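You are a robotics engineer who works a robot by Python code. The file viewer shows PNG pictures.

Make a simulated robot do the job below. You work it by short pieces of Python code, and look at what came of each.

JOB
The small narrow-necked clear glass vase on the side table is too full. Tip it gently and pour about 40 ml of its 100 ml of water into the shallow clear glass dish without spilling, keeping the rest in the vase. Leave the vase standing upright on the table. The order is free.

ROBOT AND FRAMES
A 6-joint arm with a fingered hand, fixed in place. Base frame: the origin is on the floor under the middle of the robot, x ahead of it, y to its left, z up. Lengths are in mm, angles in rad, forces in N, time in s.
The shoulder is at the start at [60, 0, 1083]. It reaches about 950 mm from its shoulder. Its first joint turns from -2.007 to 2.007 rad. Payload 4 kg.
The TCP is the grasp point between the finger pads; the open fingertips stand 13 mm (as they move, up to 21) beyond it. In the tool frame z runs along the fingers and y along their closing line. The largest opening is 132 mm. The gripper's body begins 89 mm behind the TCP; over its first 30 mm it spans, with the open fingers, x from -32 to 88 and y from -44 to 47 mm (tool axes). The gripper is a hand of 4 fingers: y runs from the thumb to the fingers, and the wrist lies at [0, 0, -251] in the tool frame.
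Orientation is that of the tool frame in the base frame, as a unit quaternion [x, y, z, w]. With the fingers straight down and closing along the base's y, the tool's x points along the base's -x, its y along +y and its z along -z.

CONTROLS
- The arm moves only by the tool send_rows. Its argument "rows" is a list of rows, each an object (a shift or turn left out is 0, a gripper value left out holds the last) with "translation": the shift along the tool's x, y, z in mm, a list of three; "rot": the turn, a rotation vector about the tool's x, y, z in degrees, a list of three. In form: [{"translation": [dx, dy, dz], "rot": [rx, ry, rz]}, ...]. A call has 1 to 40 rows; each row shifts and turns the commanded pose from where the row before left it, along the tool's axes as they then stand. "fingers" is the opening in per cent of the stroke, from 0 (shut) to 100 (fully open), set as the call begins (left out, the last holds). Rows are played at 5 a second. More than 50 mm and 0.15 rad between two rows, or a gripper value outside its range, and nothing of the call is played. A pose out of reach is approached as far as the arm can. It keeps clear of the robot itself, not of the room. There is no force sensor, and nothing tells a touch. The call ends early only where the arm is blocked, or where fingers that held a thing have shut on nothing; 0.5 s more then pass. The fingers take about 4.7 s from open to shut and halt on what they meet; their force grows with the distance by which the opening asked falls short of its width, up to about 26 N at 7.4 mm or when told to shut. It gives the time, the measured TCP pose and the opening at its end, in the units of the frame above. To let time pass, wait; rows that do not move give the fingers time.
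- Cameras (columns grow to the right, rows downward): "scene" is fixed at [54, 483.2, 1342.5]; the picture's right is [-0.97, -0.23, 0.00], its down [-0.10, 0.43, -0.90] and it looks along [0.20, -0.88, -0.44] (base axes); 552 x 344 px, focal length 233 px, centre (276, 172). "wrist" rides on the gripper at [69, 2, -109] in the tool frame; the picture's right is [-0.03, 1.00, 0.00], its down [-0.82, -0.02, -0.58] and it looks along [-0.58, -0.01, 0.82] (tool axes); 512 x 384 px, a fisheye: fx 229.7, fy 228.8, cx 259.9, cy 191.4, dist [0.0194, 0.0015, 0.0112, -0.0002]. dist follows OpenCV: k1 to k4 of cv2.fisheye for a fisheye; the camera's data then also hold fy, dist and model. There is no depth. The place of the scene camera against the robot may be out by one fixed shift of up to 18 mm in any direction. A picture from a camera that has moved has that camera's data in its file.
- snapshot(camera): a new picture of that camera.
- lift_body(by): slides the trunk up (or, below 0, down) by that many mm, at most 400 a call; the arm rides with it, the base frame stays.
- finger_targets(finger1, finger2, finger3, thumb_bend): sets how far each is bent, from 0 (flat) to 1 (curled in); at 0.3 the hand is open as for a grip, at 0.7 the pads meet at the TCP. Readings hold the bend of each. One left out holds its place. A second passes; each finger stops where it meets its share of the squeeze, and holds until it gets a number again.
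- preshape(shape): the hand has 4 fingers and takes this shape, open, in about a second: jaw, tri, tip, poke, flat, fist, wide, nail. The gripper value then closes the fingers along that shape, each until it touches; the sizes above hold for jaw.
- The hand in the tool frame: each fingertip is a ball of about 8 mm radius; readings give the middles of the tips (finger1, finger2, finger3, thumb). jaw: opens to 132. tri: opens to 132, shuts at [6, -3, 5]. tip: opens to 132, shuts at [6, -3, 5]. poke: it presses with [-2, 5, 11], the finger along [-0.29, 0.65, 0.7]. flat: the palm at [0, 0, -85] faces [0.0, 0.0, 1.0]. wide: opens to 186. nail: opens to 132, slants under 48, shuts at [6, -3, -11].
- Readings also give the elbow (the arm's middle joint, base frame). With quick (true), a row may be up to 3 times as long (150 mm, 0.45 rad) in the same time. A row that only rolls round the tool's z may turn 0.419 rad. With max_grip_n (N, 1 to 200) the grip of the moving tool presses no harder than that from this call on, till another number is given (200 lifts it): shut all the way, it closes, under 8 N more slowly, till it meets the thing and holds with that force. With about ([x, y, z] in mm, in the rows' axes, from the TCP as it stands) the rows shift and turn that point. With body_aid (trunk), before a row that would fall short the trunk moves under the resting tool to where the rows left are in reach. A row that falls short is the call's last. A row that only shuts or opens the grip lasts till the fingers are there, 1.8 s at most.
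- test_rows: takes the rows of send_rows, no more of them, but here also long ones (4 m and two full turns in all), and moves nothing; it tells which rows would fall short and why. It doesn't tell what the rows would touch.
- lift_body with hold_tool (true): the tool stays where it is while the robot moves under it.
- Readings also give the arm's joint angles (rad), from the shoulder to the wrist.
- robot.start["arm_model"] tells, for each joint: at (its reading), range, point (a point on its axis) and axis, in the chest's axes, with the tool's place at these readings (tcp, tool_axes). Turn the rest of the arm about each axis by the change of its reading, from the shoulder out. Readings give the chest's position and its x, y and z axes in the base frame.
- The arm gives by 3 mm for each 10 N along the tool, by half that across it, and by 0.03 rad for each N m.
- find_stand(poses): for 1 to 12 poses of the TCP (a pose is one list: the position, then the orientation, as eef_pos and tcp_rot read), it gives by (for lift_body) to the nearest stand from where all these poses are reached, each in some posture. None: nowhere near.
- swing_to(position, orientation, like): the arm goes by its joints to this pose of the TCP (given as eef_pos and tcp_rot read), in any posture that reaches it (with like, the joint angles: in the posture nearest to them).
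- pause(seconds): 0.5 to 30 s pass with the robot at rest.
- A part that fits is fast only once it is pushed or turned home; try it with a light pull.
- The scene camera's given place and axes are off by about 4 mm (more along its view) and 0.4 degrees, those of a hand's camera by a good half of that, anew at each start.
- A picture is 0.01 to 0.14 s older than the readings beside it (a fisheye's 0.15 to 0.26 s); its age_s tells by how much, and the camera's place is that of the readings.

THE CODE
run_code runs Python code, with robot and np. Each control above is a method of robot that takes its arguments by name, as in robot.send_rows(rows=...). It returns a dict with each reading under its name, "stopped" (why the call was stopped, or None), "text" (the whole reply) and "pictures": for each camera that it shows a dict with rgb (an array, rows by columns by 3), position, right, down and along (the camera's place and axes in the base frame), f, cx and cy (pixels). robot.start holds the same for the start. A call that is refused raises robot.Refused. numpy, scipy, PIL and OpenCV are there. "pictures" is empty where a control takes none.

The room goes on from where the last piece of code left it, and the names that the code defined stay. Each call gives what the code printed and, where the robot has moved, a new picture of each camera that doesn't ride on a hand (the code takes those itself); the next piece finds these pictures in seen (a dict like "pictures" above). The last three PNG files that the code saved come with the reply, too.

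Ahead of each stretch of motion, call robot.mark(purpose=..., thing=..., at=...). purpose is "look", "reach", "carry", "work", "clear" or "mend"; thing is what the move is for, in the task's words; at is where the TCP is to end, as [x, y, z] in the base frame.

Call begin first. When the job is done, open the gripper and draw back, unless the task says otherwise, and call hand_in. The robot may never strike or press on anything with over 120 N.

Request:
begin()

```text
The code runs in /workdir/runs/start0.
clock: 0.0
eef_pos: [412.9, -250.1, 1077.9]
tcp_rot: [0.0, 1.0, 0.0, 0.0]
opening: 131.8
shape: jaw
bend: [0.3, 0.3, 0.3, 0.3]
fingertips: [[17.5, 73.2, 4.4], [-18.0, 73.9, 5.8], [-17.8, -74.4, 5.8], [18.5, -73.8, 5.1]]
joint angles: [0.616, 0.305, 0.0, 1.775, 0.0, 1.061, -2.187]
elbow: [183.8, -86.2, 1441.5]
trunk travel left (down, up): [-790.0, 200.0]
chest position: [-0.1, 1.1, 1083.9]
chest axes: [[1.0, -0.0002, 0.0], [0.0002, 1.0, 0.0], [0.0, 0.0, 1.0]]
at 0 s; pictures: scene
```

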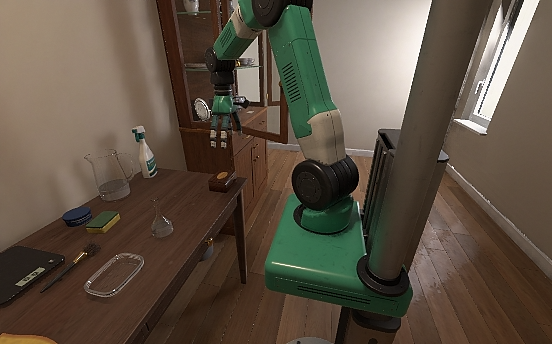

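```python
from PIL import Image
import json
print(robot.start.keys())
print(robot.start['arm_model'])
s=robot.snapshot(camera='scene'); w=robot.snapshot(camera='wrist')
print(s['text']); print(w['text'])
S=s['pictures']['scene']; W=w['pictures']['wrist']
for P in (S,W):
    print({k:v for k,v in P.items() if k!='rgb'})
Image.fromarray(S['rgb']).crop((0,100,280,344)).resize((1400,1220),Image.LANCZOS).save('s0.png')
Image.fromarray(W['rgb']).resize((1280,960),Image.LANCZOS).save('w0.png')
```

```text
dict_keys(['stopped', 'text', 'clock', 'eef_pos', 'tcp_rot', 'opening', 'shape', 'bend', 'fingertips', 'joint angles', 'elbow', 'trunk travel left (down, up)', 'chest position', 'chest axes', 'pictures', 'arm_model'])
{'at': [0.6161, 0.30543, 0.0, 1.775, -0.00017, 1.06099, -2.18672], 'range': [[-1.95477, 1.95477], [-0.31416, 2.70526], [0.0, 0.0], [0.03491, 2.56563], [-2.86234, 2.86234], [-2.00713, 2.00713], [-3.00197, 3.00197]], 'point': [[60.0, 0.0, -100.0], [60.0, 0.0, 0.0], [88.7, -20.3, 111.5], [184.7, -88.3, 360.6], [268.0, -147.3, 346.3], [413.4, -250.2, 246.7], [413.4, -250.2, 176.7]], 'axis': [[0.0, 0.0, -1.0], [0.5779, 0.8161, 0.0], [0.0, 0.0, 0.0], [0.5779, 0.8161, 0.0], [0.7124, -0.5044, -0.4879], [0.5779, 0.8161, -0.0001], [0.0, -0.0001, -1.0]], 'slides': [False, False, False, False, False, False, False], 'tcp': [413.3, -250.2, -4.7], 'tool_axes': [[-1.0, 0.0002, 0.0], [0.0002, 1.0, -0.0001], [0.0, -0.0001, -1.0]]}
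taken
taken
{'position': array([  54. ,  483.2, 1342.5]), 'right': array([-0.974 , -0.2264,  0.    ]), 'down': array([-0.0992,  0.4267, -0.8989]), 'along': array([ 0.2035, -0.8756, -0.4381]), 'f': 233.1, 'cx': 276.0, 'cy': 172.0, 'age_s': 0.093}
{'position': array([ 343.6, -248.6, 1186.5]), 'right': array([0.0262, 0.9997, 0.002 ]), 'down': array([ 0.815 , -0.0225,  0.5791]), 'along': array([ 0.5789, -0.0135, -0.8152]), 'f': 229.7, 'cx': 259.9, 'cy': 191.4, 'fy': 228.8, 'dist': array([ 0.0194,  0.0015,  0.0112, -0.0002]), 'model': 'fisheye', 'age_s': 0.204}
at 0 s; pictures: s0.png, w0.png
```

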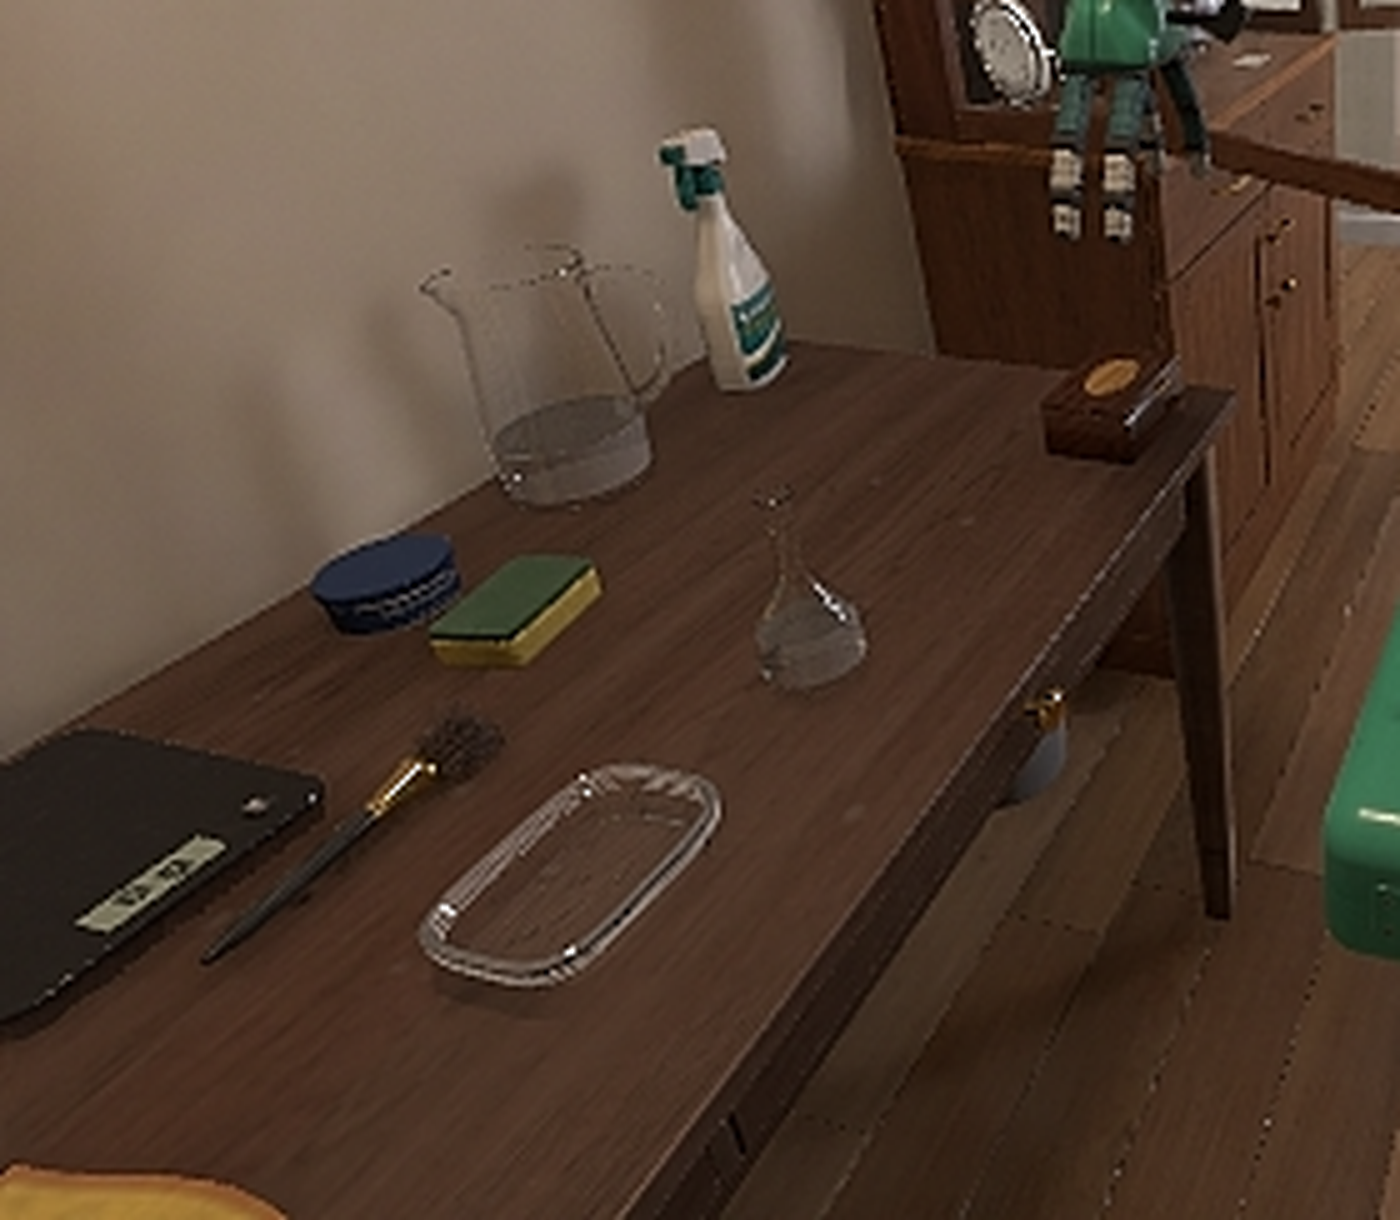

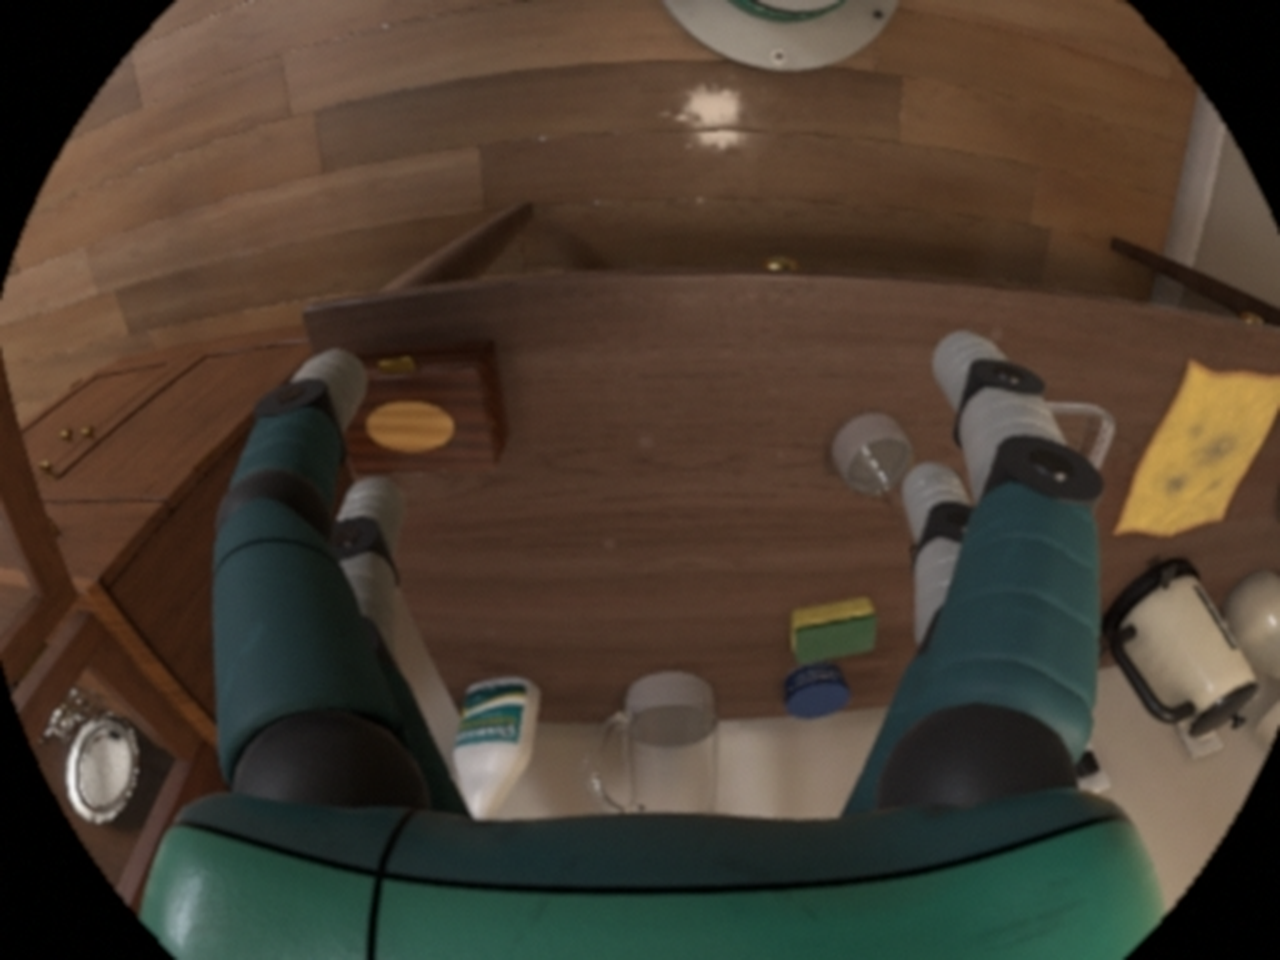

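```python
import cv2
from scipy.spatial.transform import Rotation as Rot
def ray(P,u,v):
    if P.get('model')=='fisheye':
        K=np.array([[P['f'],0,P['cx']],[0,P['fy'],P['cy']],[0,0,1.]])
        xd=(u-P['cx'])/P['f']; yd=(v-P['cy'])/P['fy']
        td=np.hypot(xd,yd); k=P['dist']; t=td
        for i in range(20):
            t=t-(t*(1+k[0]*t**2+k[1]*t**4+k[2]*t**6+k[3]*t**8)-td)/(1+3*k[0]*t**2+5*k[1]*t**4+7*k[2]*t**6+9*k[3]*t**8)
        d=np.array([xd/td*np.sin(t),yd/td*np.sin(t),np.cos(t)])
    else:
        d=np.array([(u-P['cx'])/P['f'],(v-P['cy'])/P['f'],1])
    d=d[0]*P['right']+d[1]*P['down']+d[2]*P['along']
    return np.array(P['position'],float),d/np.linalg.norm(d)
def proj(P,X):
    X=np.atleast_2d(X)-P['position']
    x=X@P['right'];y=X@P['down'];z=X@P['along']
    if P.get('model')=='fisheye':
        r=np.hypot(x,y); t=np.arctan2(r,z); k=P['dist']
        td=t*(1+k[0]*t**2+k[1]*t**4+k[2]*t**6+k[3]*t**8)
        return np.c_[P['cx']+P['f']*td*x/r,P['cy']+P['fy']*td*y/r]
    return np.c_[P['cx']+P['f']*x/z,P['cy']+P['f']*y/z]
def tri(*obs):
    A=np.zeros((3,3));b=np.zeros(3);rs=[]
    for P,u,v in obs:
        o,d=ray(P,u,v); M=np.eye(3)-np.outer(d,d);A+=M;b+=M@o;rs.append((o,M))
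    X=np.linalg.solve(A,b)
    return X.round(1),[round(float(np.linalg.norm(M@(X-o))),1) for o,M in rs]
def onz(P,u,v,z):
    o,d=ray(P,u,v); return (o+d*(z-o[2])/d[2]).round(1)
def crop(P,box,sc,name,pts=None,gain=1.0):
    from PIL import ImageDraw
    a=np.clip(P['rgb'].astype(float)*gain,0,255).astype(np.uint8)
    im=Image.fromarray(a).crop(box).resize(((box[2]-box[0])*sc,(box[3]-box[1])*sc),Image.BICUBIC)
    d=ImageDraw.Draw(im)
    st=10 if sc>=6 else 20
    for u in range((box[0]+st-1)//st*st,box[2],st):
        x=(u-box[0]+.5)*sc; d.line([x,0,x,8],fill='yellow'); d.text((x+2,8),str(u),fill='yellow')
    for v in range((box[1]+st-1)//st*st,box[3],st):
        y=(v-box[1]+.5)*sc; d.line([0,y,8,y],fill='yellow'); d.text((10,y-4),str(v),fill='yellow')
    if pts is not None:
        for u,v in pts:
            x=(u-box[0]+.5)*sc;y=(v-box[1]+.5)*sc; d.ellipse([x-1,y-1,x+1,y+1],fill='cyan')
    im.save(name)
sp=lambda x,y:(x/5-.5,y/5+100-.5)
wp=lambda x,y:(x/2.5-.5,y/2.5-.5)
print('box oval',tri((S,*sp(1113,376)),(W,*wp(410,427))))
print('table corner',tri((S,*sp(1238,391)),(W,*wp(304,312))))
print('sponge',tri((S,*sp(514,597)),(W,*wp(835,638))))
print('tin',tri((S,*sp(383,566)),(W,*wp(816,698))))
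print('spot',tri((S,*sp(967,520)),(W,*wp(646,441))))
print('spot2',tri((S,*sp(876,482)),(W,*wp(609,544))))
print('spot3',tri((S,*sp(853,813)),(W,*wp(997,333))))
print('vase',tri((S,*sp(811,640)),(W,*wp(873,455))))
crop(S,(130,185,195,250),16,'a.png',gain=1.8)
crop(W,(315,150,395,230),13,'b.png',gain=1.6)
```

```text
box oval (array([ 532.7, -428.4,  843.3]), [2.3, 2.3])
table corner (array([ 450.5, -533.3,  782.9]), [5.3, 5.3])
sponge (array([842. , -56.6, 802.1]), [3.3, 3.3])
tin (array([960.4, -57.4, 807.8]), [5.8, 5.8])
spot (array([ 593.7, -258.3,  779.4]), [0.7, 0.7])
spot2 (array([ 709.4, -297.4,  777.7]), [0.9, 0.9])
spot3 (array([493.8,  42.2, 772.3]), [1.0, 1.0])
vase (array([598.8, -67.4, 800.4]), [1.3, 1.3])
at 0 s; pictures: a.png, b.png
```

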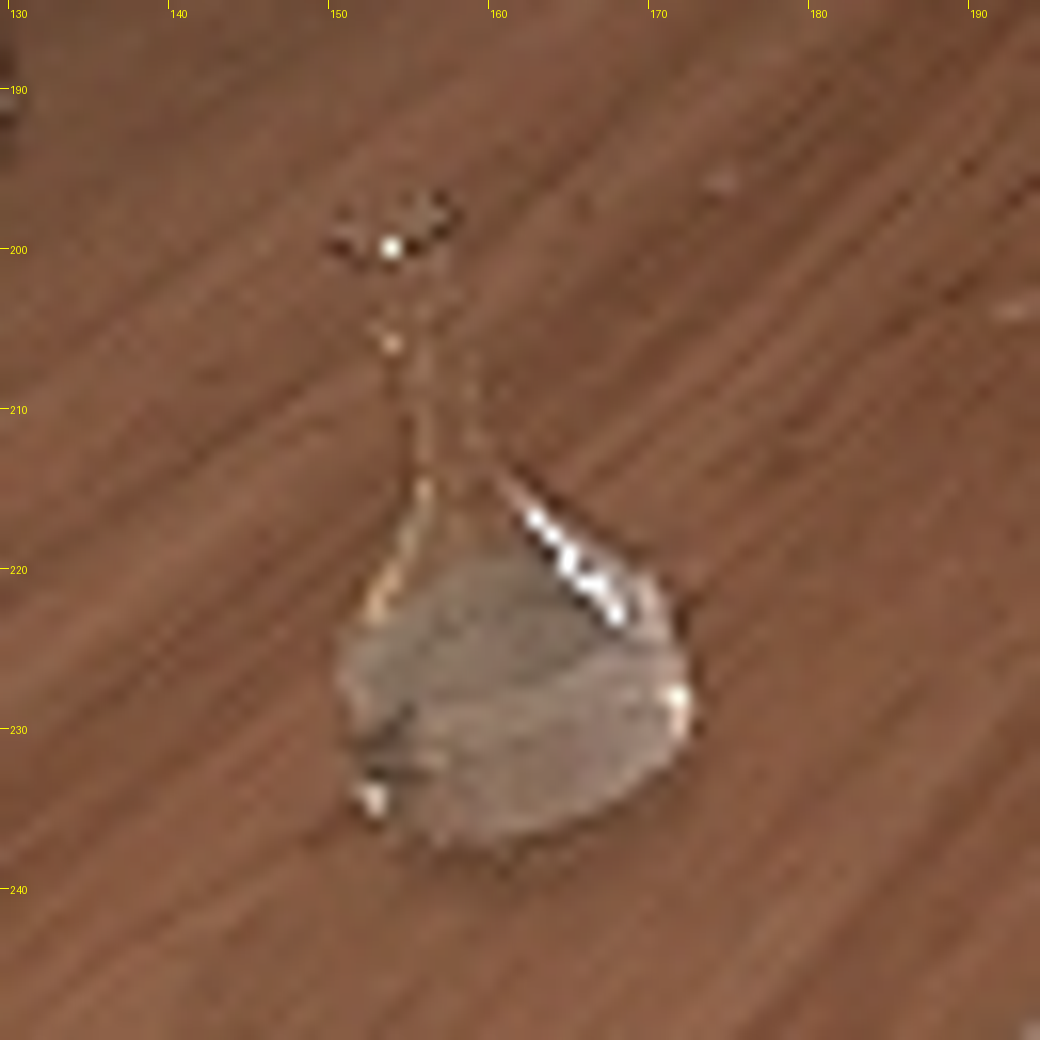

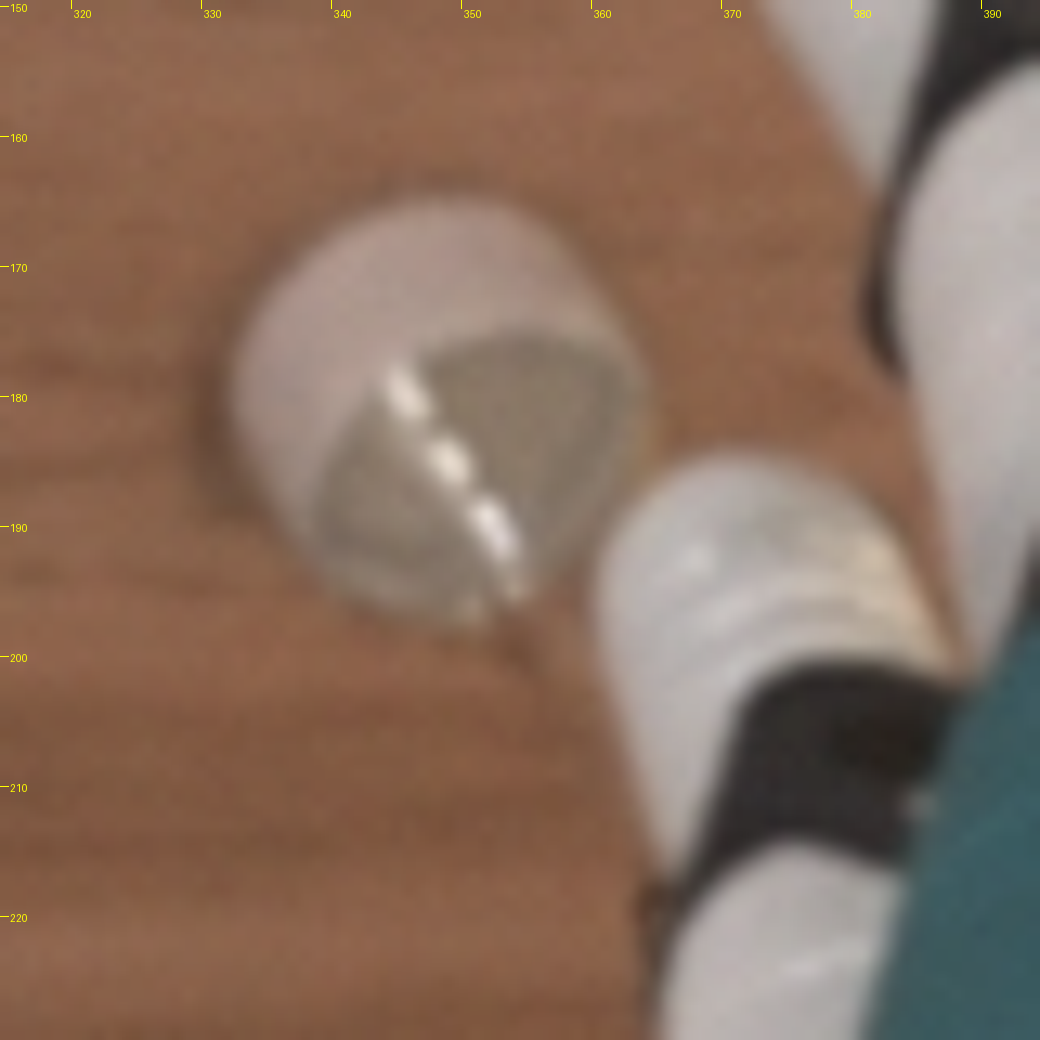

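```python
print('water surf',tri((S,160.5,223.8),(W,350.5,185.5)))
for z in (890,900,905,910,915,920): print(z,onz(S,154,198.7,z))
for p in [(420,940),(470,982),(545,985),(722,820),(705,775),(610,765),(575,872)]:
    print(p,onz(S,*sp(*p),800))
crop(S,(75,245,155,305),14,'a.png',gain=1.6)
# noise averaging
def avg(cam,n=8):
    Ps=[robot.snapshot(camera=cam)['pictures'][cam] for i in range(n)]
    P=dict(Ps[-1]); P['rgb']=np.mean([p['rgb'].astype(float) for p in Ps],0); P['sd']=np.std([p['rgb'].astype(float) for p in Ps],0).mean()
    return P
S0=avg('scene',4); print(S0['sd'])
for p in [(1238,391),(1000,715),(640,1220)]: print('edge',onz(S,*sp(*p),778))
for p in [(304,312),(640,275),(900,280),(1200,308)]: print('edge',onz(W,*wp(*p),778))
print('brush',onz(S,*sp(470,740),790),onz(S,*sp(205,962),782))
```

```text
water surf (array([599.6, -68.1, 815.7]), [2.0, 2.0])
890 [ 641.  -109.1  890. ]
900 [628. -96. 900.]
905 [621.6 -89.5 905. ]
910 [615.1 -82.9 910. ]
915 [608.6 -76.4 915. ]
920 [602.1 -69.8 920. ]
(420, 940) [642.7 190.2 800. ]
(470, 982) [595.  203.9 800. ]
(545, 985) [556.4 196.6 800. ]
(722, 820) [545.5  85.5 800. ]
(705, 775) [581.   57.8 800. ]
(610, 765) [644.5  64.2 800. ]
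(575, 872) [599.  135.8 800. ]
0.6002905671228386
edge [ 448.9 -543.9  778. ]
edge [446.1 -51.3 778. ]
edge [439.6 268.9 778. ]
edge [ 456.8 -534.9  778. ]
edge [ 452.3 -258.5  778. ]
edge [452.1 -61.4 778. ]
edge [441.7 286.8 778. ]
brush [761.6  58.8 790. ] [761.4 217.2 782. ]
at 0 s; pictures: a.png
```

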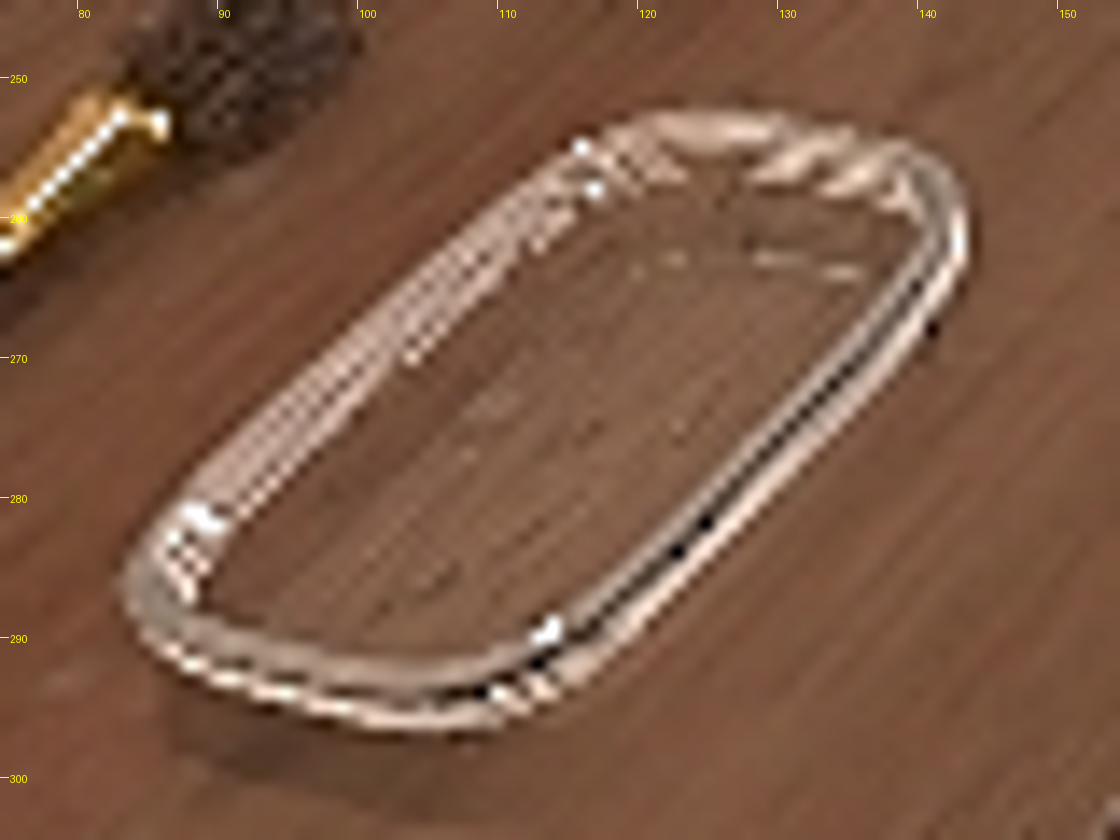

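```python
from scipy.optimize import least_squares
AM=robot.start['arm_model']
def fk(q,chest=np.array([0,0,1083.]),allp=False):
    R=np.eye(3);t=np.zeros(3);pts=[]
    for i in range(7):
        ax=np.array(AM['axis'][i]);p=np.array(AM['point'][i])
        pts.append(R@p+t+chest)
        if np.linalg.norm(ax)<.5: continue
        Ri=Rot.from_rotvec(ax*(q[i]-AM['at'][i])).as_matrix()
        t=R@(p-Ri@p)+t;R=R@Ri
    P=R@np.array(AM['tcp'])+t+chest; RR=R@np.array(AM['tool_axes']).T
    return (P,RR,np.array(pts)) if allp else (P,RR)
idx=[0,1,3,4,5,6]
lo=np.array([AM['range'][i][0] for i in idx]);hi=np.array([AM['range'][i][1] for i in idx])
def ik(P,R,q0,cz=1083.):
    def f(x):
        q=np.zeros(7);q[idx]=x;p,r=fk(q,np.array([0,0,cz]))
        return np.r_[p-P,300*Rot.from_matrix(r@R.T).as_rotvec()]
    s=least_squares(f,np.clip(np.array(q0)[idx],lo+1e-3,hi-1e-3),bounds=(lo,hi));q=np.zeros(7);q[idx]=s.x
    return q,np.linalg.norm(s.fun)
def ori(yaw,pitch,roll=0):
    R0=np.array([[0,0,1],[0,-1,0],[1,0,0.]])
    return Rot.from_euler('z',yaw,degrees=True).as_matrix()@Rot.from_euler('y',pitch,degrees=True).as_matrix()@R0@Rot.from_euler('z',roll,degrees=True).as_matrix()
quat=lambda R:Rot.from_matrix(R).as_quat().tolist()
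np.set_printoptions(precision=3,suppress=True,linewidth=150)
print(ori(0,20,-95))
for cz in (1083,1000,900):
  for pit in (10,20):
    for P,R in [([480,-55,880],ori(-7,pit)),([600,-68,808],ori(-7,pit)),([620,10,850],ori(-7,pit,-97))]:
        q,e=ik(np.array(P),R,[0.1,1.2,0,2,0,-1.3,0.3],cz);print(cz,pit,P,q,round(e,1))
print(robot.find_stand(poses=[[480,-55,880]+quat(ori(-7,20)),[600,-68,808]+quat(ori(-7,20)),[620,10,850]+quat(ori(-7,20,-97))])['text'])
for p in [(264,272),(290,196),(408,305),(266,290)]:
    print(p,[onz(S,*p,z) for z in (900,940,980)])
```

```text
[[-0.03   0.341  0.94 ]
 [ 0.996  0.087  0.   ]
 [-0.082  0.936 -0.342]]
1083 10 [480, -55, 880] [ 0.159  1.227  0.     2.566 -0.05  -2.007  1.542] 53.1
1083 10 [600, -68, 808] [ 0.128  1.329  0.     2.241 -0.006 -1.825  1.568] 0.0
1083 10 [620, 10, 850] [-0.127  1.198  0.     2.266  0.247 -1.71  -0.043] 0.0
1083 20 [480, -55, 880] [ 0.146  1.211  0.     2.566 -0.028 -1.905  1.555] 58.7
1083 20 [600, -68, 808] [ 0.128  1.203  0.     2.293 -0.005 -1.576  1.569] 0.0
1083 20 [620, 10, 850] [-0.118  1.072  0.     2.3    0.227 -1.447 -0.067] 0.0
1000 10 [480, -55, 880] [ 0.155  1.103  0.     2.566 -0.046 -2.007  1.549] 86.0
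1000 10 [600, -68, 808] [ 0.128  1.092  0.     2.395 -0.006 -1.742  1.569] 0.0
1000 10 [620, 10, 850] [-0.127  0.953  0.     2.387  0.245 -1.589 -0.073] 0.0
1000 20 [480, -55, 880] [ 0.151  0.675  0.     2.566 -0.037 -1.238  1.571] 88.7
1000 20 [600, -68, 808] [ 0.128  0.955  0.     2.415 -0.005 -1.451  1.57 ] 0.0
1000 20 [620, 10, 850] [-0.118  0.822  0.     2.387  0.235 -1.288 -0.105] 0.0
900 10 [480, -55, 880] [ 0.153  0.294  0.     2.566 -0.047 -0.973  1.587] 97.2
900 10 [600, -68, 808] [ 0.128  0.77   0.     2.5   -0.006 -1.525  1.57 ] 0.0
900 10 [620, 10, 850] [-0.127  0.637  0.     2.446  0.252 -1.34  -0.137] 0.0
900 20 [480, -55, 880] [ 0.144  0.153  0.     2.566 -0.037 -0.668  1.59 ] 70.5
900 20 [600, -68, 808] [ 0.128  0.632  0.     2.475 -0.006 -1.187  1.571] 0.0
900 20 [620, 10, 850] [-0.118  0.517  0.     2.402  0.268 -1.006 -0.184] 0.0
by: -700.0
(264, 272) [array([167.4, 117.4, 900. ]), array([157.1, 150.5, 940. ]), array([146.9, 183.6, 980. ])]
(290, 196) [array([ 166.4, -221.7,  900. ]), array([ 156.2, -157.9,  940. ]), array([146.1, -94.2, 980. ])]
(408, 305) [array([-134.3,  129.4,  900. ]), array([-117.3,  161.4,  940. ]), array([-100.2,  193.4,  980. ])]
(266, 290) [array([150.6, 161.2, 900. ]), array([141.9, 190.3, 940. ]), array([133.2, 219.4, 980. ])]
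at 0 s; pictures: scene
```

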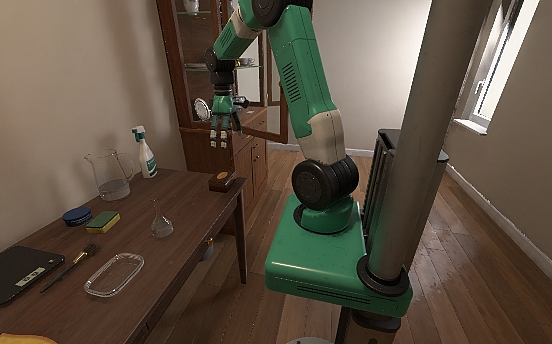

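```python
V=np.array([600,-68,778.])
q0=np.array(robot.start['joint angles'])
for yaw in (25,30,35):
    R=ori(yaw,22); d=np.array([np.cos(np.radians(yaw)),np.sin(np.radians(yaw)),0])
    for back,z in ((100,870),(60,835),(0,808)):
        P=V-back*d;P[2]=z
        q,e=ik(P,R,[0.5,1.0,0,2,-1,-1.3,1.5]);print(yaw,P,q,round(e,1))
def camat(P,R):
    # wrist camera model at TCP pose
    P0=np.array(robot.start['eef_pos']);R0=Rot.from_quat(robot.start['tcp_rot']).as_matrix()
    T=R@R0.T;C=dict(W)
    C['position']=P+T@(W['position']-P0)
    for k in('right','down','along'):C[k]=T@W[k]
    return C
yaw=32;R=ori(yaw,20); d=np.array([np.cos(np.radians(yaw)),np.sin(np.radians(yaw)),0]);P=V-100*d;P[2]=875
q1,e=ik(P,R,[0.5,1.0,0,2,-1,-1.3,1.5]);print(q1,e)
print(proj(camat(P,R),[V,V+[0,0,143],[597,132,800]]))
for t in np.linspace(0,1,11):
    p,r,pts=fk(q0+(q1-q0)*t,allp=True);print(p.round(),r[:,2],pts[5].round())
Ppre,Rpre=P,R
```

```text
25 [ 509.369 -110.262  870.   ] [ 0.72   0.992  0.     2.373 -1.086 -1.284  1.358] 0.0
25 [545.622 -93.357 835.   ] [ 0.61   1.09   0.     2.268 -0.984 -1.301  1.377] 0.0
25 [600. -68. 808.] [ 0.469  1.16   0.     2.118 -0.868 -1.273  1.459] 0.0
30 [ 513.397 -118.     870.   ] [ 0.75   0.988  0.     2.284 -1.227 -1.228  1.439] 0.0
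30 [548.038 -98.    835.   ] [ 0.643  1.086  0.     2.194 -1.12  -1.245  1.436] 0.0
30 [600. -68. 808.] [ 0.5    1.161  0.     2.062 -0.997 -1.23   1.497] 0.0
35 [ 518.085 -125.358  870.   ] [ 0.77   0.991  0.     2.19  -1.366 -1.194  1.53 ] 0.0
35 [ 550.851 -102.415  835.   ] [ 0.667  1.088  0.     2.114 -1.255 -1.205  1.509] 0.0
35 [600. -68. 808.] [ 0.524  1.164  0.     2.001 -1.127 -1.197  1.548] 0.0
[ 0.768  0.997  0.     2.246 -1.292 -1.248  1.467] 1.9135365158853905e-13
[[261.052 162.571]
 [257.114  38.725]
 [147.287 108.082]]
[ 413. -250. 1078.] [ 0. -0. -1.] [ 413. -250. 1330.]
[ 427. -298. 1038.] [ 0.039 -0.147 -0.988] [ 417. -261. 1287.]
[ 443. -335. 1002.] [ 0.105 -0.26  -0.96 ] [ 417. -269. 1244.]
[ 463. -358.  969.] [ 0.199 -0.327 -0.924] [ 414. -275. 1202.]
[ 486. -364.  938.] [ 0.314 -0.34  -0.886] [ 407. -279. 1161.]
[ 508. -353.  908.] [ 0.441 -0.292 -0.849] [ 397. -279. 1121.]
[ 526. -324.  882.] [ 0.563 -0.188 -0.805] [ 384. -277. 1084.]
[ 537. -282.  862.] [ 0.667 -0.036 -0.744] [ 370. -273. 1049.]
[ 540. -229.  853.] [ 0.743  0.146 -0.653] [ 353. -266. 1017.]
[ 532. -173.  856.] [ 0.786  0.334 -0.521] [ 334. -257.  987.]
[ 515. -121.  875.] [ 0.797  0.498 -0.342] [ 315. -246.  961.]
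at 0 s; pictures: none, as the robot has not moved
```

```python
cmdP=np.array(robot.start['eef_pos'],float);cmdR=Rot.from_quat(robot.start['tcp_rot']).as_matrix()
last=robot.start
def mkrows(poses):
    p,r=cmdP.copy(),cmdR.copy();rows=[]
    for P,R in poses:
        rows.append({'translation':(r.T@(P-p)).tolist(),'rot':Rot.from_matrix(r.T@R).as_rotvec(degrees=True).tolist()});p,r=P,R
    return rows
def check(poses,verbose=False):
    rows=mkrows(poses)
    print('n',len(rows),'max step',max(np.linalg.norm(r['translation']) for r in rows),max(np.linalg.norm(r['rot']) for r in rows))
    q=np.array(last['joint angles'])
    for i,(P,R) in enumerate(poses):
        q,e=ik(P,R,q,last['chest position'][2])
        if e>.5 or (verbose and (i%3==0 or i==len(poses)-1)):print(i,P,q,round(e,1))
    print(robot.test_rows(rows=rows)['text'])
def go(poses,**kw):
    global cmdP,cmdR,last
    last=robot.send_rows(rows=mkrows(poses),**kw)
    cmdP,cmdR=np.array(poses[-1][0],float),poses[-1][1].copy()
    Rm=Rot.from_quat(last['tcp_rot']).as_matrix()
    print('t',last['clock'],'stopped',last['stopped'],'pos',last['eef_pos'],'err',np.array(last['eef_pos'])-cmdP,Rot.from_matrix(Rm@cmdR.T).as_rotvec(degrees=True),'open',last['opening'])
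    return last
def ease(n,a=0.25):
    t=(np.arange(n)+.5)/n; v=np.minimum(1,np.minimum(t,1-t)/a); return np.cumsum(v)/v.sum()
P0=cmdP.copy()
poses=[]
for s in ease(26,.2):
    P=P0+(Ppre-P0)*s; P[2]=P0[2]+(Ppre[2]-P0[2])*(s**1.3)
    poses.append((P,ori(32,90-70*s,-148*(1-s))))
check(poses,True)
```

```text
n 26 max step 14.474057923393078 7.867285041388355
0 [ 413.373 -249.503 1077.713] [ 0.618  0.305  0.     1.781  0.006  1.053 -2.18 ] 0.0
3 [ 420.463 -240.554 1071.032] [ 0.637  0.295  0.     1.824  0.1    0.991 -2.071] 0.0
6 [ 434.55  -222.775 1050.949] [ 0.676  0.295  0.     1.926  0.324  0.86  -1.906] 0.0
9 [ 449.299 -204.16  1024.948] [ 0.716  0.326  0.     2.04   0.635  0.746 -1.835] 0.0
12 [ 464.048 -185.546  995.497] [ 0.749  0.398  0.     2.148  1.025  0.705 -1.872] 0.0
15 [ 478.796 -166.931  963.352] [ 0.773  0.518  0.     2.233  1.407  0.772 -1.931] 0.0
18 [ 493.545 -148.317  928.957] [ 0.784  0.687  0.     2.28   1.675  0.934 -1.906] 0.0
21 [ 507.632 -130.538  894.282] [ 0.778  0.885  0.     2.273  1.812  1.135 -1.78 ] 0.0
24 [ 514.722 -121.589  876.218] [ 0.769  0.992  0.     2.248  1.848  1.241 -1.684] 0.0
25 [ 515.195 -120.992  875.   ] [ 0.768  1.     0.     2.245  1.85   1.248 -1.677] 0.0
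every row is in reach
fingertips at the last pose, as now bent (base frame): [[564.0, -178.0, 890.0], [554.0, -185.0, 857.0], [475.0, -59.0, 857.0], [486.0, -52.0, 890.0]]
at 0 s; pictures: scene
```

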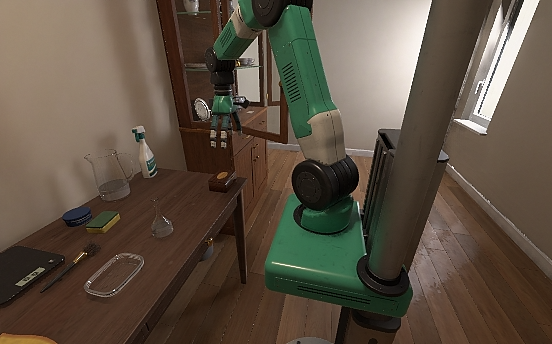

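```python
corn=np.array([[x,y,z] for x in(-35,35) for y in (-82,82) for z in (-60,13)]+[[90,y,z] for y in(-45,45) for z in(-130,-89)])
for back,z,pit in ((110,930,28),(110,950,30),(105,910,25)):
    R=ori(32,pit);P=V-back*d;P[2]=z
    q1,e=ik(P,R,[0.5,1.0,0,2,-1,-1.3,1.5]);print(P,q1,e)
    print(proj(camat(P,R),[V,V+[0,0,143],[597,132,800]]))
    for t in np.linspace(0,1,11):
        p,r,pts=fk(q0+(q1-q0)*t,allp=True);c=p+corn@r.T;print(p.round(),c.min(0).round(),c.max(0).round())
```

```text
[ 506.715 -126.291  930.   ] [ 0.756  0.747  0.     2.308 -1.361 -1.062  1.667] 1.014205638898475e-11
[[261.303 164.789]
 [258.48   77.312]
 [157.061 110.536]]
[ 413. -250. 1078.] [ 323. -332. 1065.] [ 448. -168. 1208.]
[ 422. -295. 1048.] [ 317. -385. 1021.] [ 481. -198. 1175.]
[ 434. -331. 1022.] [ 322. -419.  988.] [ 510. -212. 1133.]
[ 451. -354. 1000.] [ 336. -435.  967.] [ 537. -218. 1088.]
[ 471. -362.  979.] [ 358. -434.  944.] [ 560. -220. 1055.]
[ 492. -354.  959.] [ 384. -415.  906.] [ 577. -216. 1051.]
[ 511. -330.  940.] [ 408. -375.  876.] [ 589. -205. 1044.]
[ 525. -291.  925.] [ 418. -340.  861.] [ 600. -181. 1054.]
[ 529. -241.  916.] [ 424. -313.  843.] [ 601. -146. 1067.]
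[ 523. -184.  917.] [ 420. -281.  853.] [ 591.  -99. 1075.]
[ 507. -126.  930.] [ 404. -233.  893.] [ 574.  -42. 1070.]
[ 506.715 -126.291  950.   ] [ 0.745  0.669  0.     2.31  -1.399 -1.012  1.757] 5.1705722756601345e-12
[[261.421 167.435]
 [258.93   90.58 ]
 [160.293 113.572]]
[ 413. -250. 1078.] [ 323. -332. 1065.] [ 448. -168. 1208.]
[ 421. -295. 1051.] [ 316. -385. 1024.] [ 480. -198. 1178.]
[ 432. -330. 1030.] [ 321. -418.  994.] [ 510. -210. 1140.]
[ 449. -354. 1011.] [ 335. -434.  978.] [ 536. -216. 1098.]
[ 470. -362.  994.] [ 358. -433.  958.] [ 559. -219. 1071.]
[ 492. -355.  977.] [ 385. -414.  924.] [ 575. -215. 1070.]
[ 512. -331.  961.] [ 408. -375.  897.] [ 590. -205. 1064.]
[ 525. -293.  948.] [ 419. -343.  884.] [ 601. -179. 1076.]
[ 530. -243.  939.] [ 425. -315.  867.] [ 602. -146. 1091.]
[ 524. -185.  939.] [ 421. -282.  875.] [ 592. -100. 1099.]
[ 507. -126.  950.] [ 404. -233.  913.] [ 575.  -42. 1093.]
[ 510.955 -123.642  910.   ] [ 0.759  0.838  0.     2.293 -1.322 -1.132  1.582] 2.4409110564012165e-12
[[261.271 166.347]
 [258.068  66.516]
 [153.385 111.223]]
[ 413. -250. 1078.] [ 323. -332. 1065.] [ 448. -168. 1208.]
[ 424. -296. 1044.] [ 319. -385. 1018.] [ 482. -199. 1171.]
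[ 437. -331. 1015.] [ 325. -420.  980.] [ 513. -214. 1126.]
[ 455. -354.  988.] [ 340. -436.  956.] [ 541. -220. 1077.]
[ 476. -362.  963.] [ 361. -435.  928.] [ 565. -221. 1040.]
[ 498. -352.  939.] [ 386. -415.  887.] [ 582. -216. 1031.]
[ 516. -327.  918.] [ 410. -374.  854.] [ 593. -205. 1023.]
[ 529. -286.  901.] [ 423. -334.  836.] [ 604. -180. 1031.]
[ 533. -236.  892.] [ 428. -310.  819.] [ 604. -144. 1044.]
[ 527. -179.  894.] [ 424. -278.  830.] [ 594.  -94. 1051.]
[ 511. -124.  910.] [ 409. -230.  873.] [ 577.  -40. 1047.]
at 0 s; pictures: none, as the robot has not moved
```

```python
R=ori(32,28);P=V-110*d;P[2]=950
q1,e=ik(P,R,[0.5,1.0,0,2,-1,-1.3,1.5])
robot.mark(purpose='reach',thing='small glass vase',at=[600,-68,815])
last=robot.swing_to(position=P.tolist(),orientation=quat(R),like=q1.tolist())
cmdP,cmdR=P.copy(),R.copy()
print(last['text'])
W1=avg('wrist',8);S1=avg('scene',3)
print({k:v for k,v in W1.items() if k!='rgb'})
crop(W1,(0,0,512,384),3,'a.png',gain=1.2)
crop(W1,(200,60,320,200),8,'b.png',gain=1.6)
```

```text
clock: 5.6
eef_pos: [506.5, -127.0, 949.7]
tcp_rot: [0.825, 0.237, 0.493, -0.142]
opening: 131.8
shape: jaw
bend: [0.3, 0.3, 0.3, 0.3]
fingertips: [[17.5, 73.2, 4.4], [-18.0, 73.9, 5.8], [-17.8, -74.4, 5.8], [18.5, -73.8, 5.1]]
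joint angles: [0.756, 0.688, 0.0, 2.311, -1.393, -1.049, 1.731]
elbow: [259.4, -192.2, 1357.8]
trunk travel left (down, up): [-790.0, 200.0]
chest position: [-0.1, 1.2, 1083.9]
chest axes: [[1.0, 0.0, 0.0], [0.0, 1.0, -0.0001], [0.0, 0.0001, 1.0]]
{'position': array([ 454.1, -160.6, 1063.4]), 'right': array([ 0.519, -0.854, -0.024]), 'down': array([-0.77 , -0.456, -0.446]), 'along': array([ 0.37 ,  0.251, -0.894]), 'f': 229.7, 'cx': 259.9, 'cy': 191.4, 'fy': 228.8, 'dist': array([ 0.019,  0.002,  0.011, -0.   ]), 'model': 'fisheye', 'age_s': 0.215, 'sd': np.float64(2.8998160402383)}
at 6 s; pictures: scene, a.png, b.png
```

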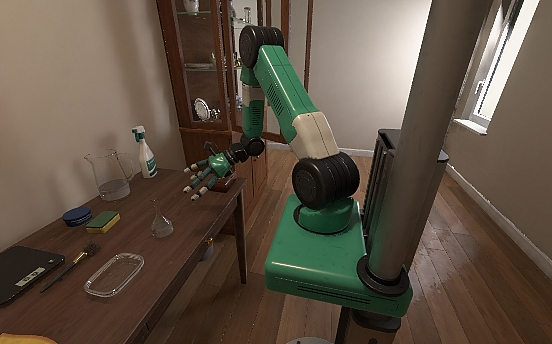

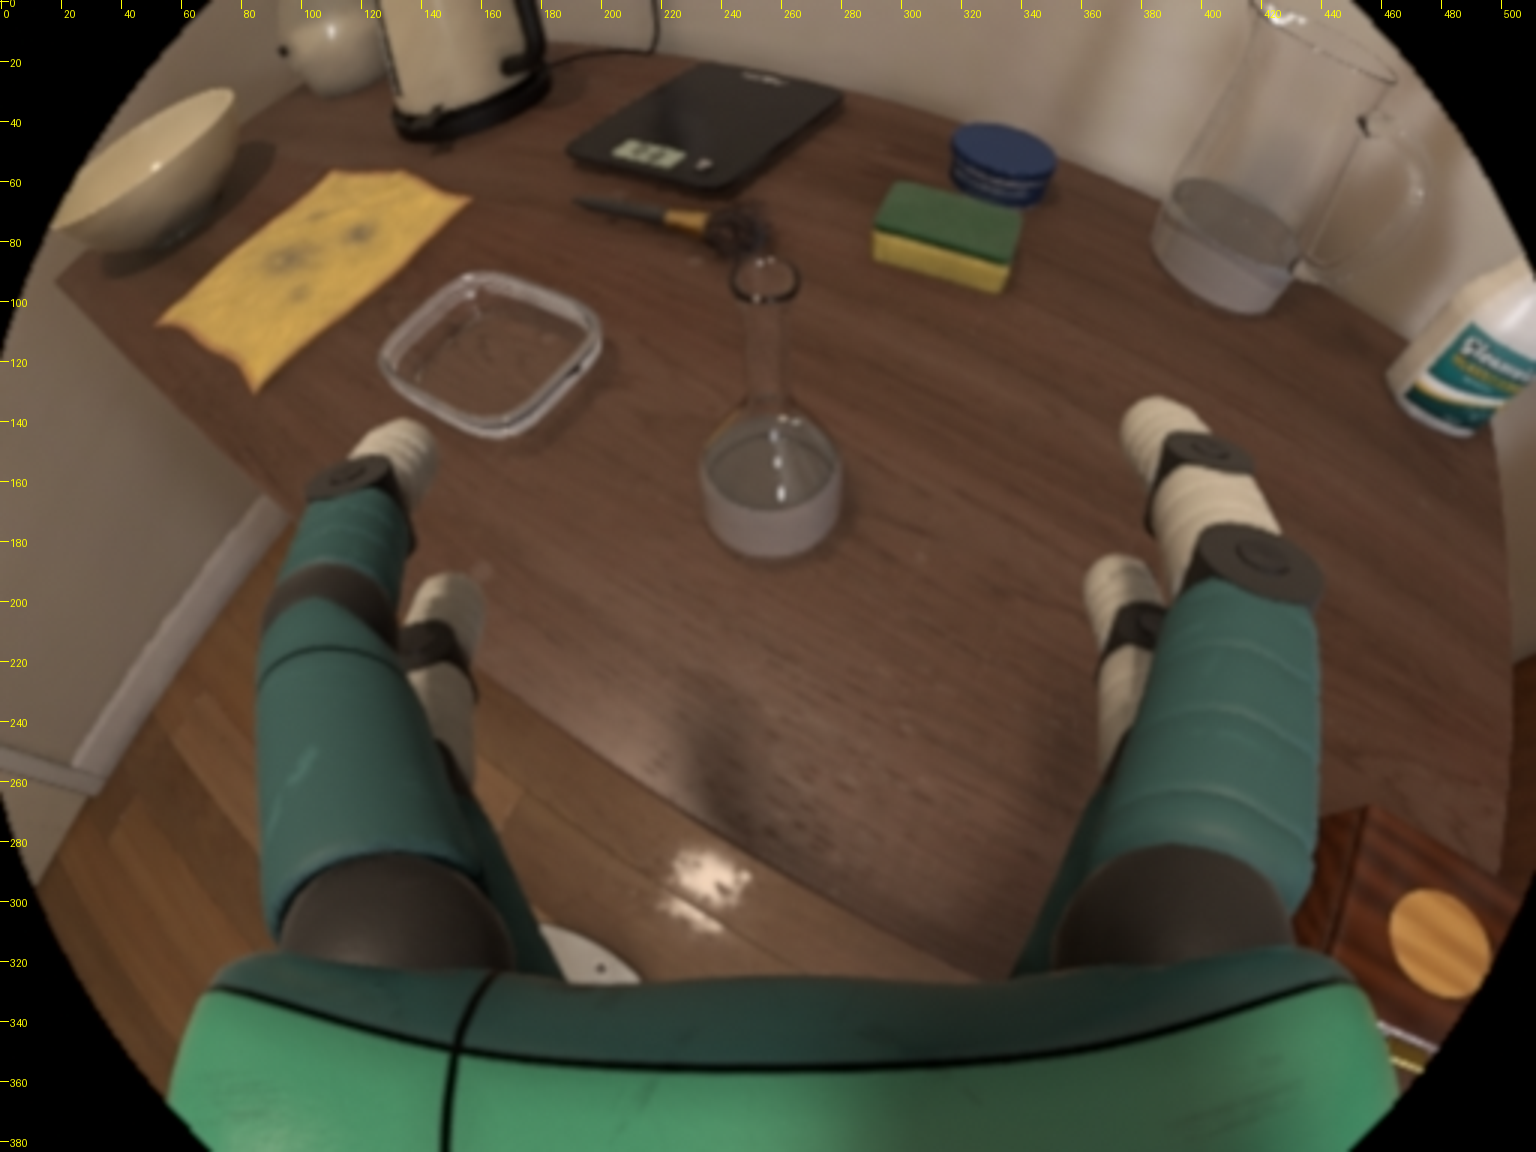

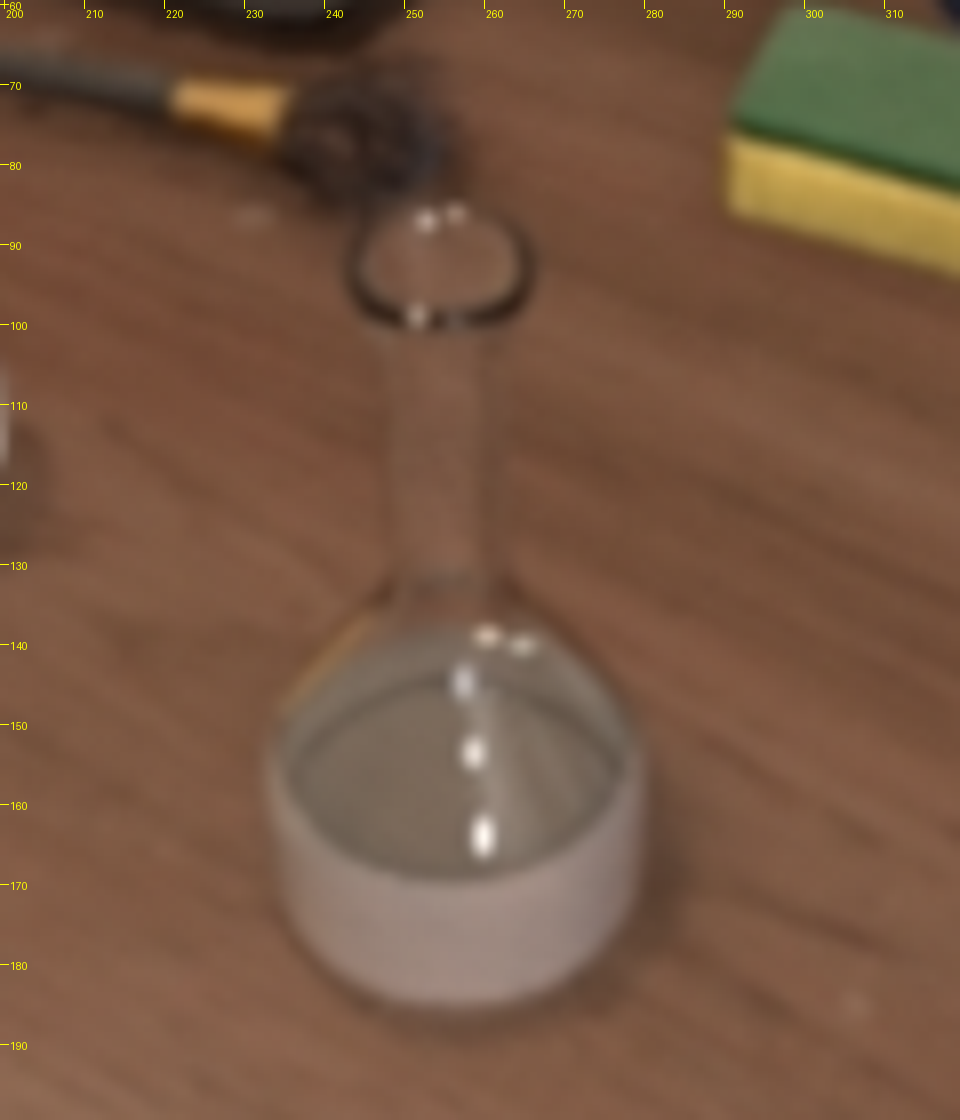

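```python
print('lip',tri((S,154,198.7),(W1,254.6,92.8)))
print('surf',tri((S,160.5,223.8),(W1,256.3,153.5)),tri((W,350.8,186.3),(W1,256.3,153.5)))
print('spot3',tri((S,*sp(853,813)),(W1,160.3,190)),tri((W,*wp(997,333)),(W1,160.3,190)))
print('oval',tri((W,*wp(410,427)),(W1,479.5,314)),tri((S,*sp(1113,376)),(W1,479.5,314)))
print('tin',tri((W,*wp(816,698)),(W1,334,50.5)),tri((S,*sp(383,566)),(W1,334,50.5)))
for z in (800,810,820):
  print(z,[onz(W1,*p,z) for p in [(126,120),(160,90),(200.5,110),(166,146)]])
```

```text
lip (array([596.7, -64.1, 924.6]), [0.3, 0.3])
surf (array([596.4, -61.5, 823.3]), [1.3, 1.3]) (array([651.7, -27.2, 736.7]), [3.0, 3.0])
spot3 (array([494.7,  46.8, 778.2]), [3.7, 3.7]) (array([500.4,  59.1, 756.1]), [5.1, 5.1])
oval (array([ 554.6, -447.1,  805.6]), [1.6, 1.6]) (array([ 531.9, -411.7,  845.2]), [10.0, 10.0])
tin (array([997.7, -41.1, 781.2]), [5.3, 5.3]) (array([948.3, -49.2, 815.7]), [5.1, 5.1])
800 [array([563.6, 205. , 800. ]), array([655.3, 201.9, 800. ]), array([644.4,  80.8, 800. ]), array([556.5,  80. , 800. ])]
810 [array([559.5, 191.1, 810. ]), array([647.7, 188.1, 810. ]), array([637.1,  71.6, 810. ]), array([552.6,  70.9, 810. ])]
820 [array([555.3, 177.3, 820. ]), array([640. , 174.4, 820. ]), array([629.9,  62.4, 820. ]), array([548.7,  61.8, 820. ])]
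at 6 s; pictures: none, as the robot has not moved
```

```python
def line(P1,R1,n,a=.3):
    rv=Rot.from_matrix(R1@cmdR.T).as_rotvec()
    return [(cmdP+(np.array(P1)-cmdP)*s,Rot.from_rotvec(rv*s).as_matrix()@cmdR) for s in ease(n,a)]
V=np.array([600,-62,770.])
P=V-95*d;P[2]=865
poses=line(P,ori(32,15),7);check(poses)
go(poses)
W2=avg('wrist',10)
print({k:v for k,v in W2.items() if k!='rgb'})
crop(W2,(0,0,512,384),3,'a.png',gain=1.2)
crop(W2,(190,30,330,220),7,'b.png',gain=1.6)
```

```text
n 7 max step 17.7523707457199 2.6504854368932045
every row is in reach
fingertips at the last pose, as now bent (base frame): [[567.0, -170.0, 881.0], [559.0, -175.0, 846.0], [481.0, -50.0, 846.0], [488.0, -45.0, 881.0]]
t 7.4 stopped None pos [519.5, -112.1, 864.7] err [ 0.065  0.242 -0.3  ] [ 0.024 -0.021  0.215] open 131.8
{'position': array([ 446.6, -160.5,  960.4]), 'right': array([ 0.526, -0.85 , -0.024]), 'down': array([-0.661, -0.392, -0.64 ]), 'along': array([ 0.534,  0.352, -0.768]), 'f': 229.7, 'cx': 259.9, 'cy': 191.4, 'fy': 228.8, 'dist': array([ 0.019,  0.002,  0.011, -0.   ]), 'model': 'fisheye', 'age_s': 0.224, 'sd': np.float64(2.9663759466630033)}
at 7 s; pictures: scene, a.png, b.png
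```

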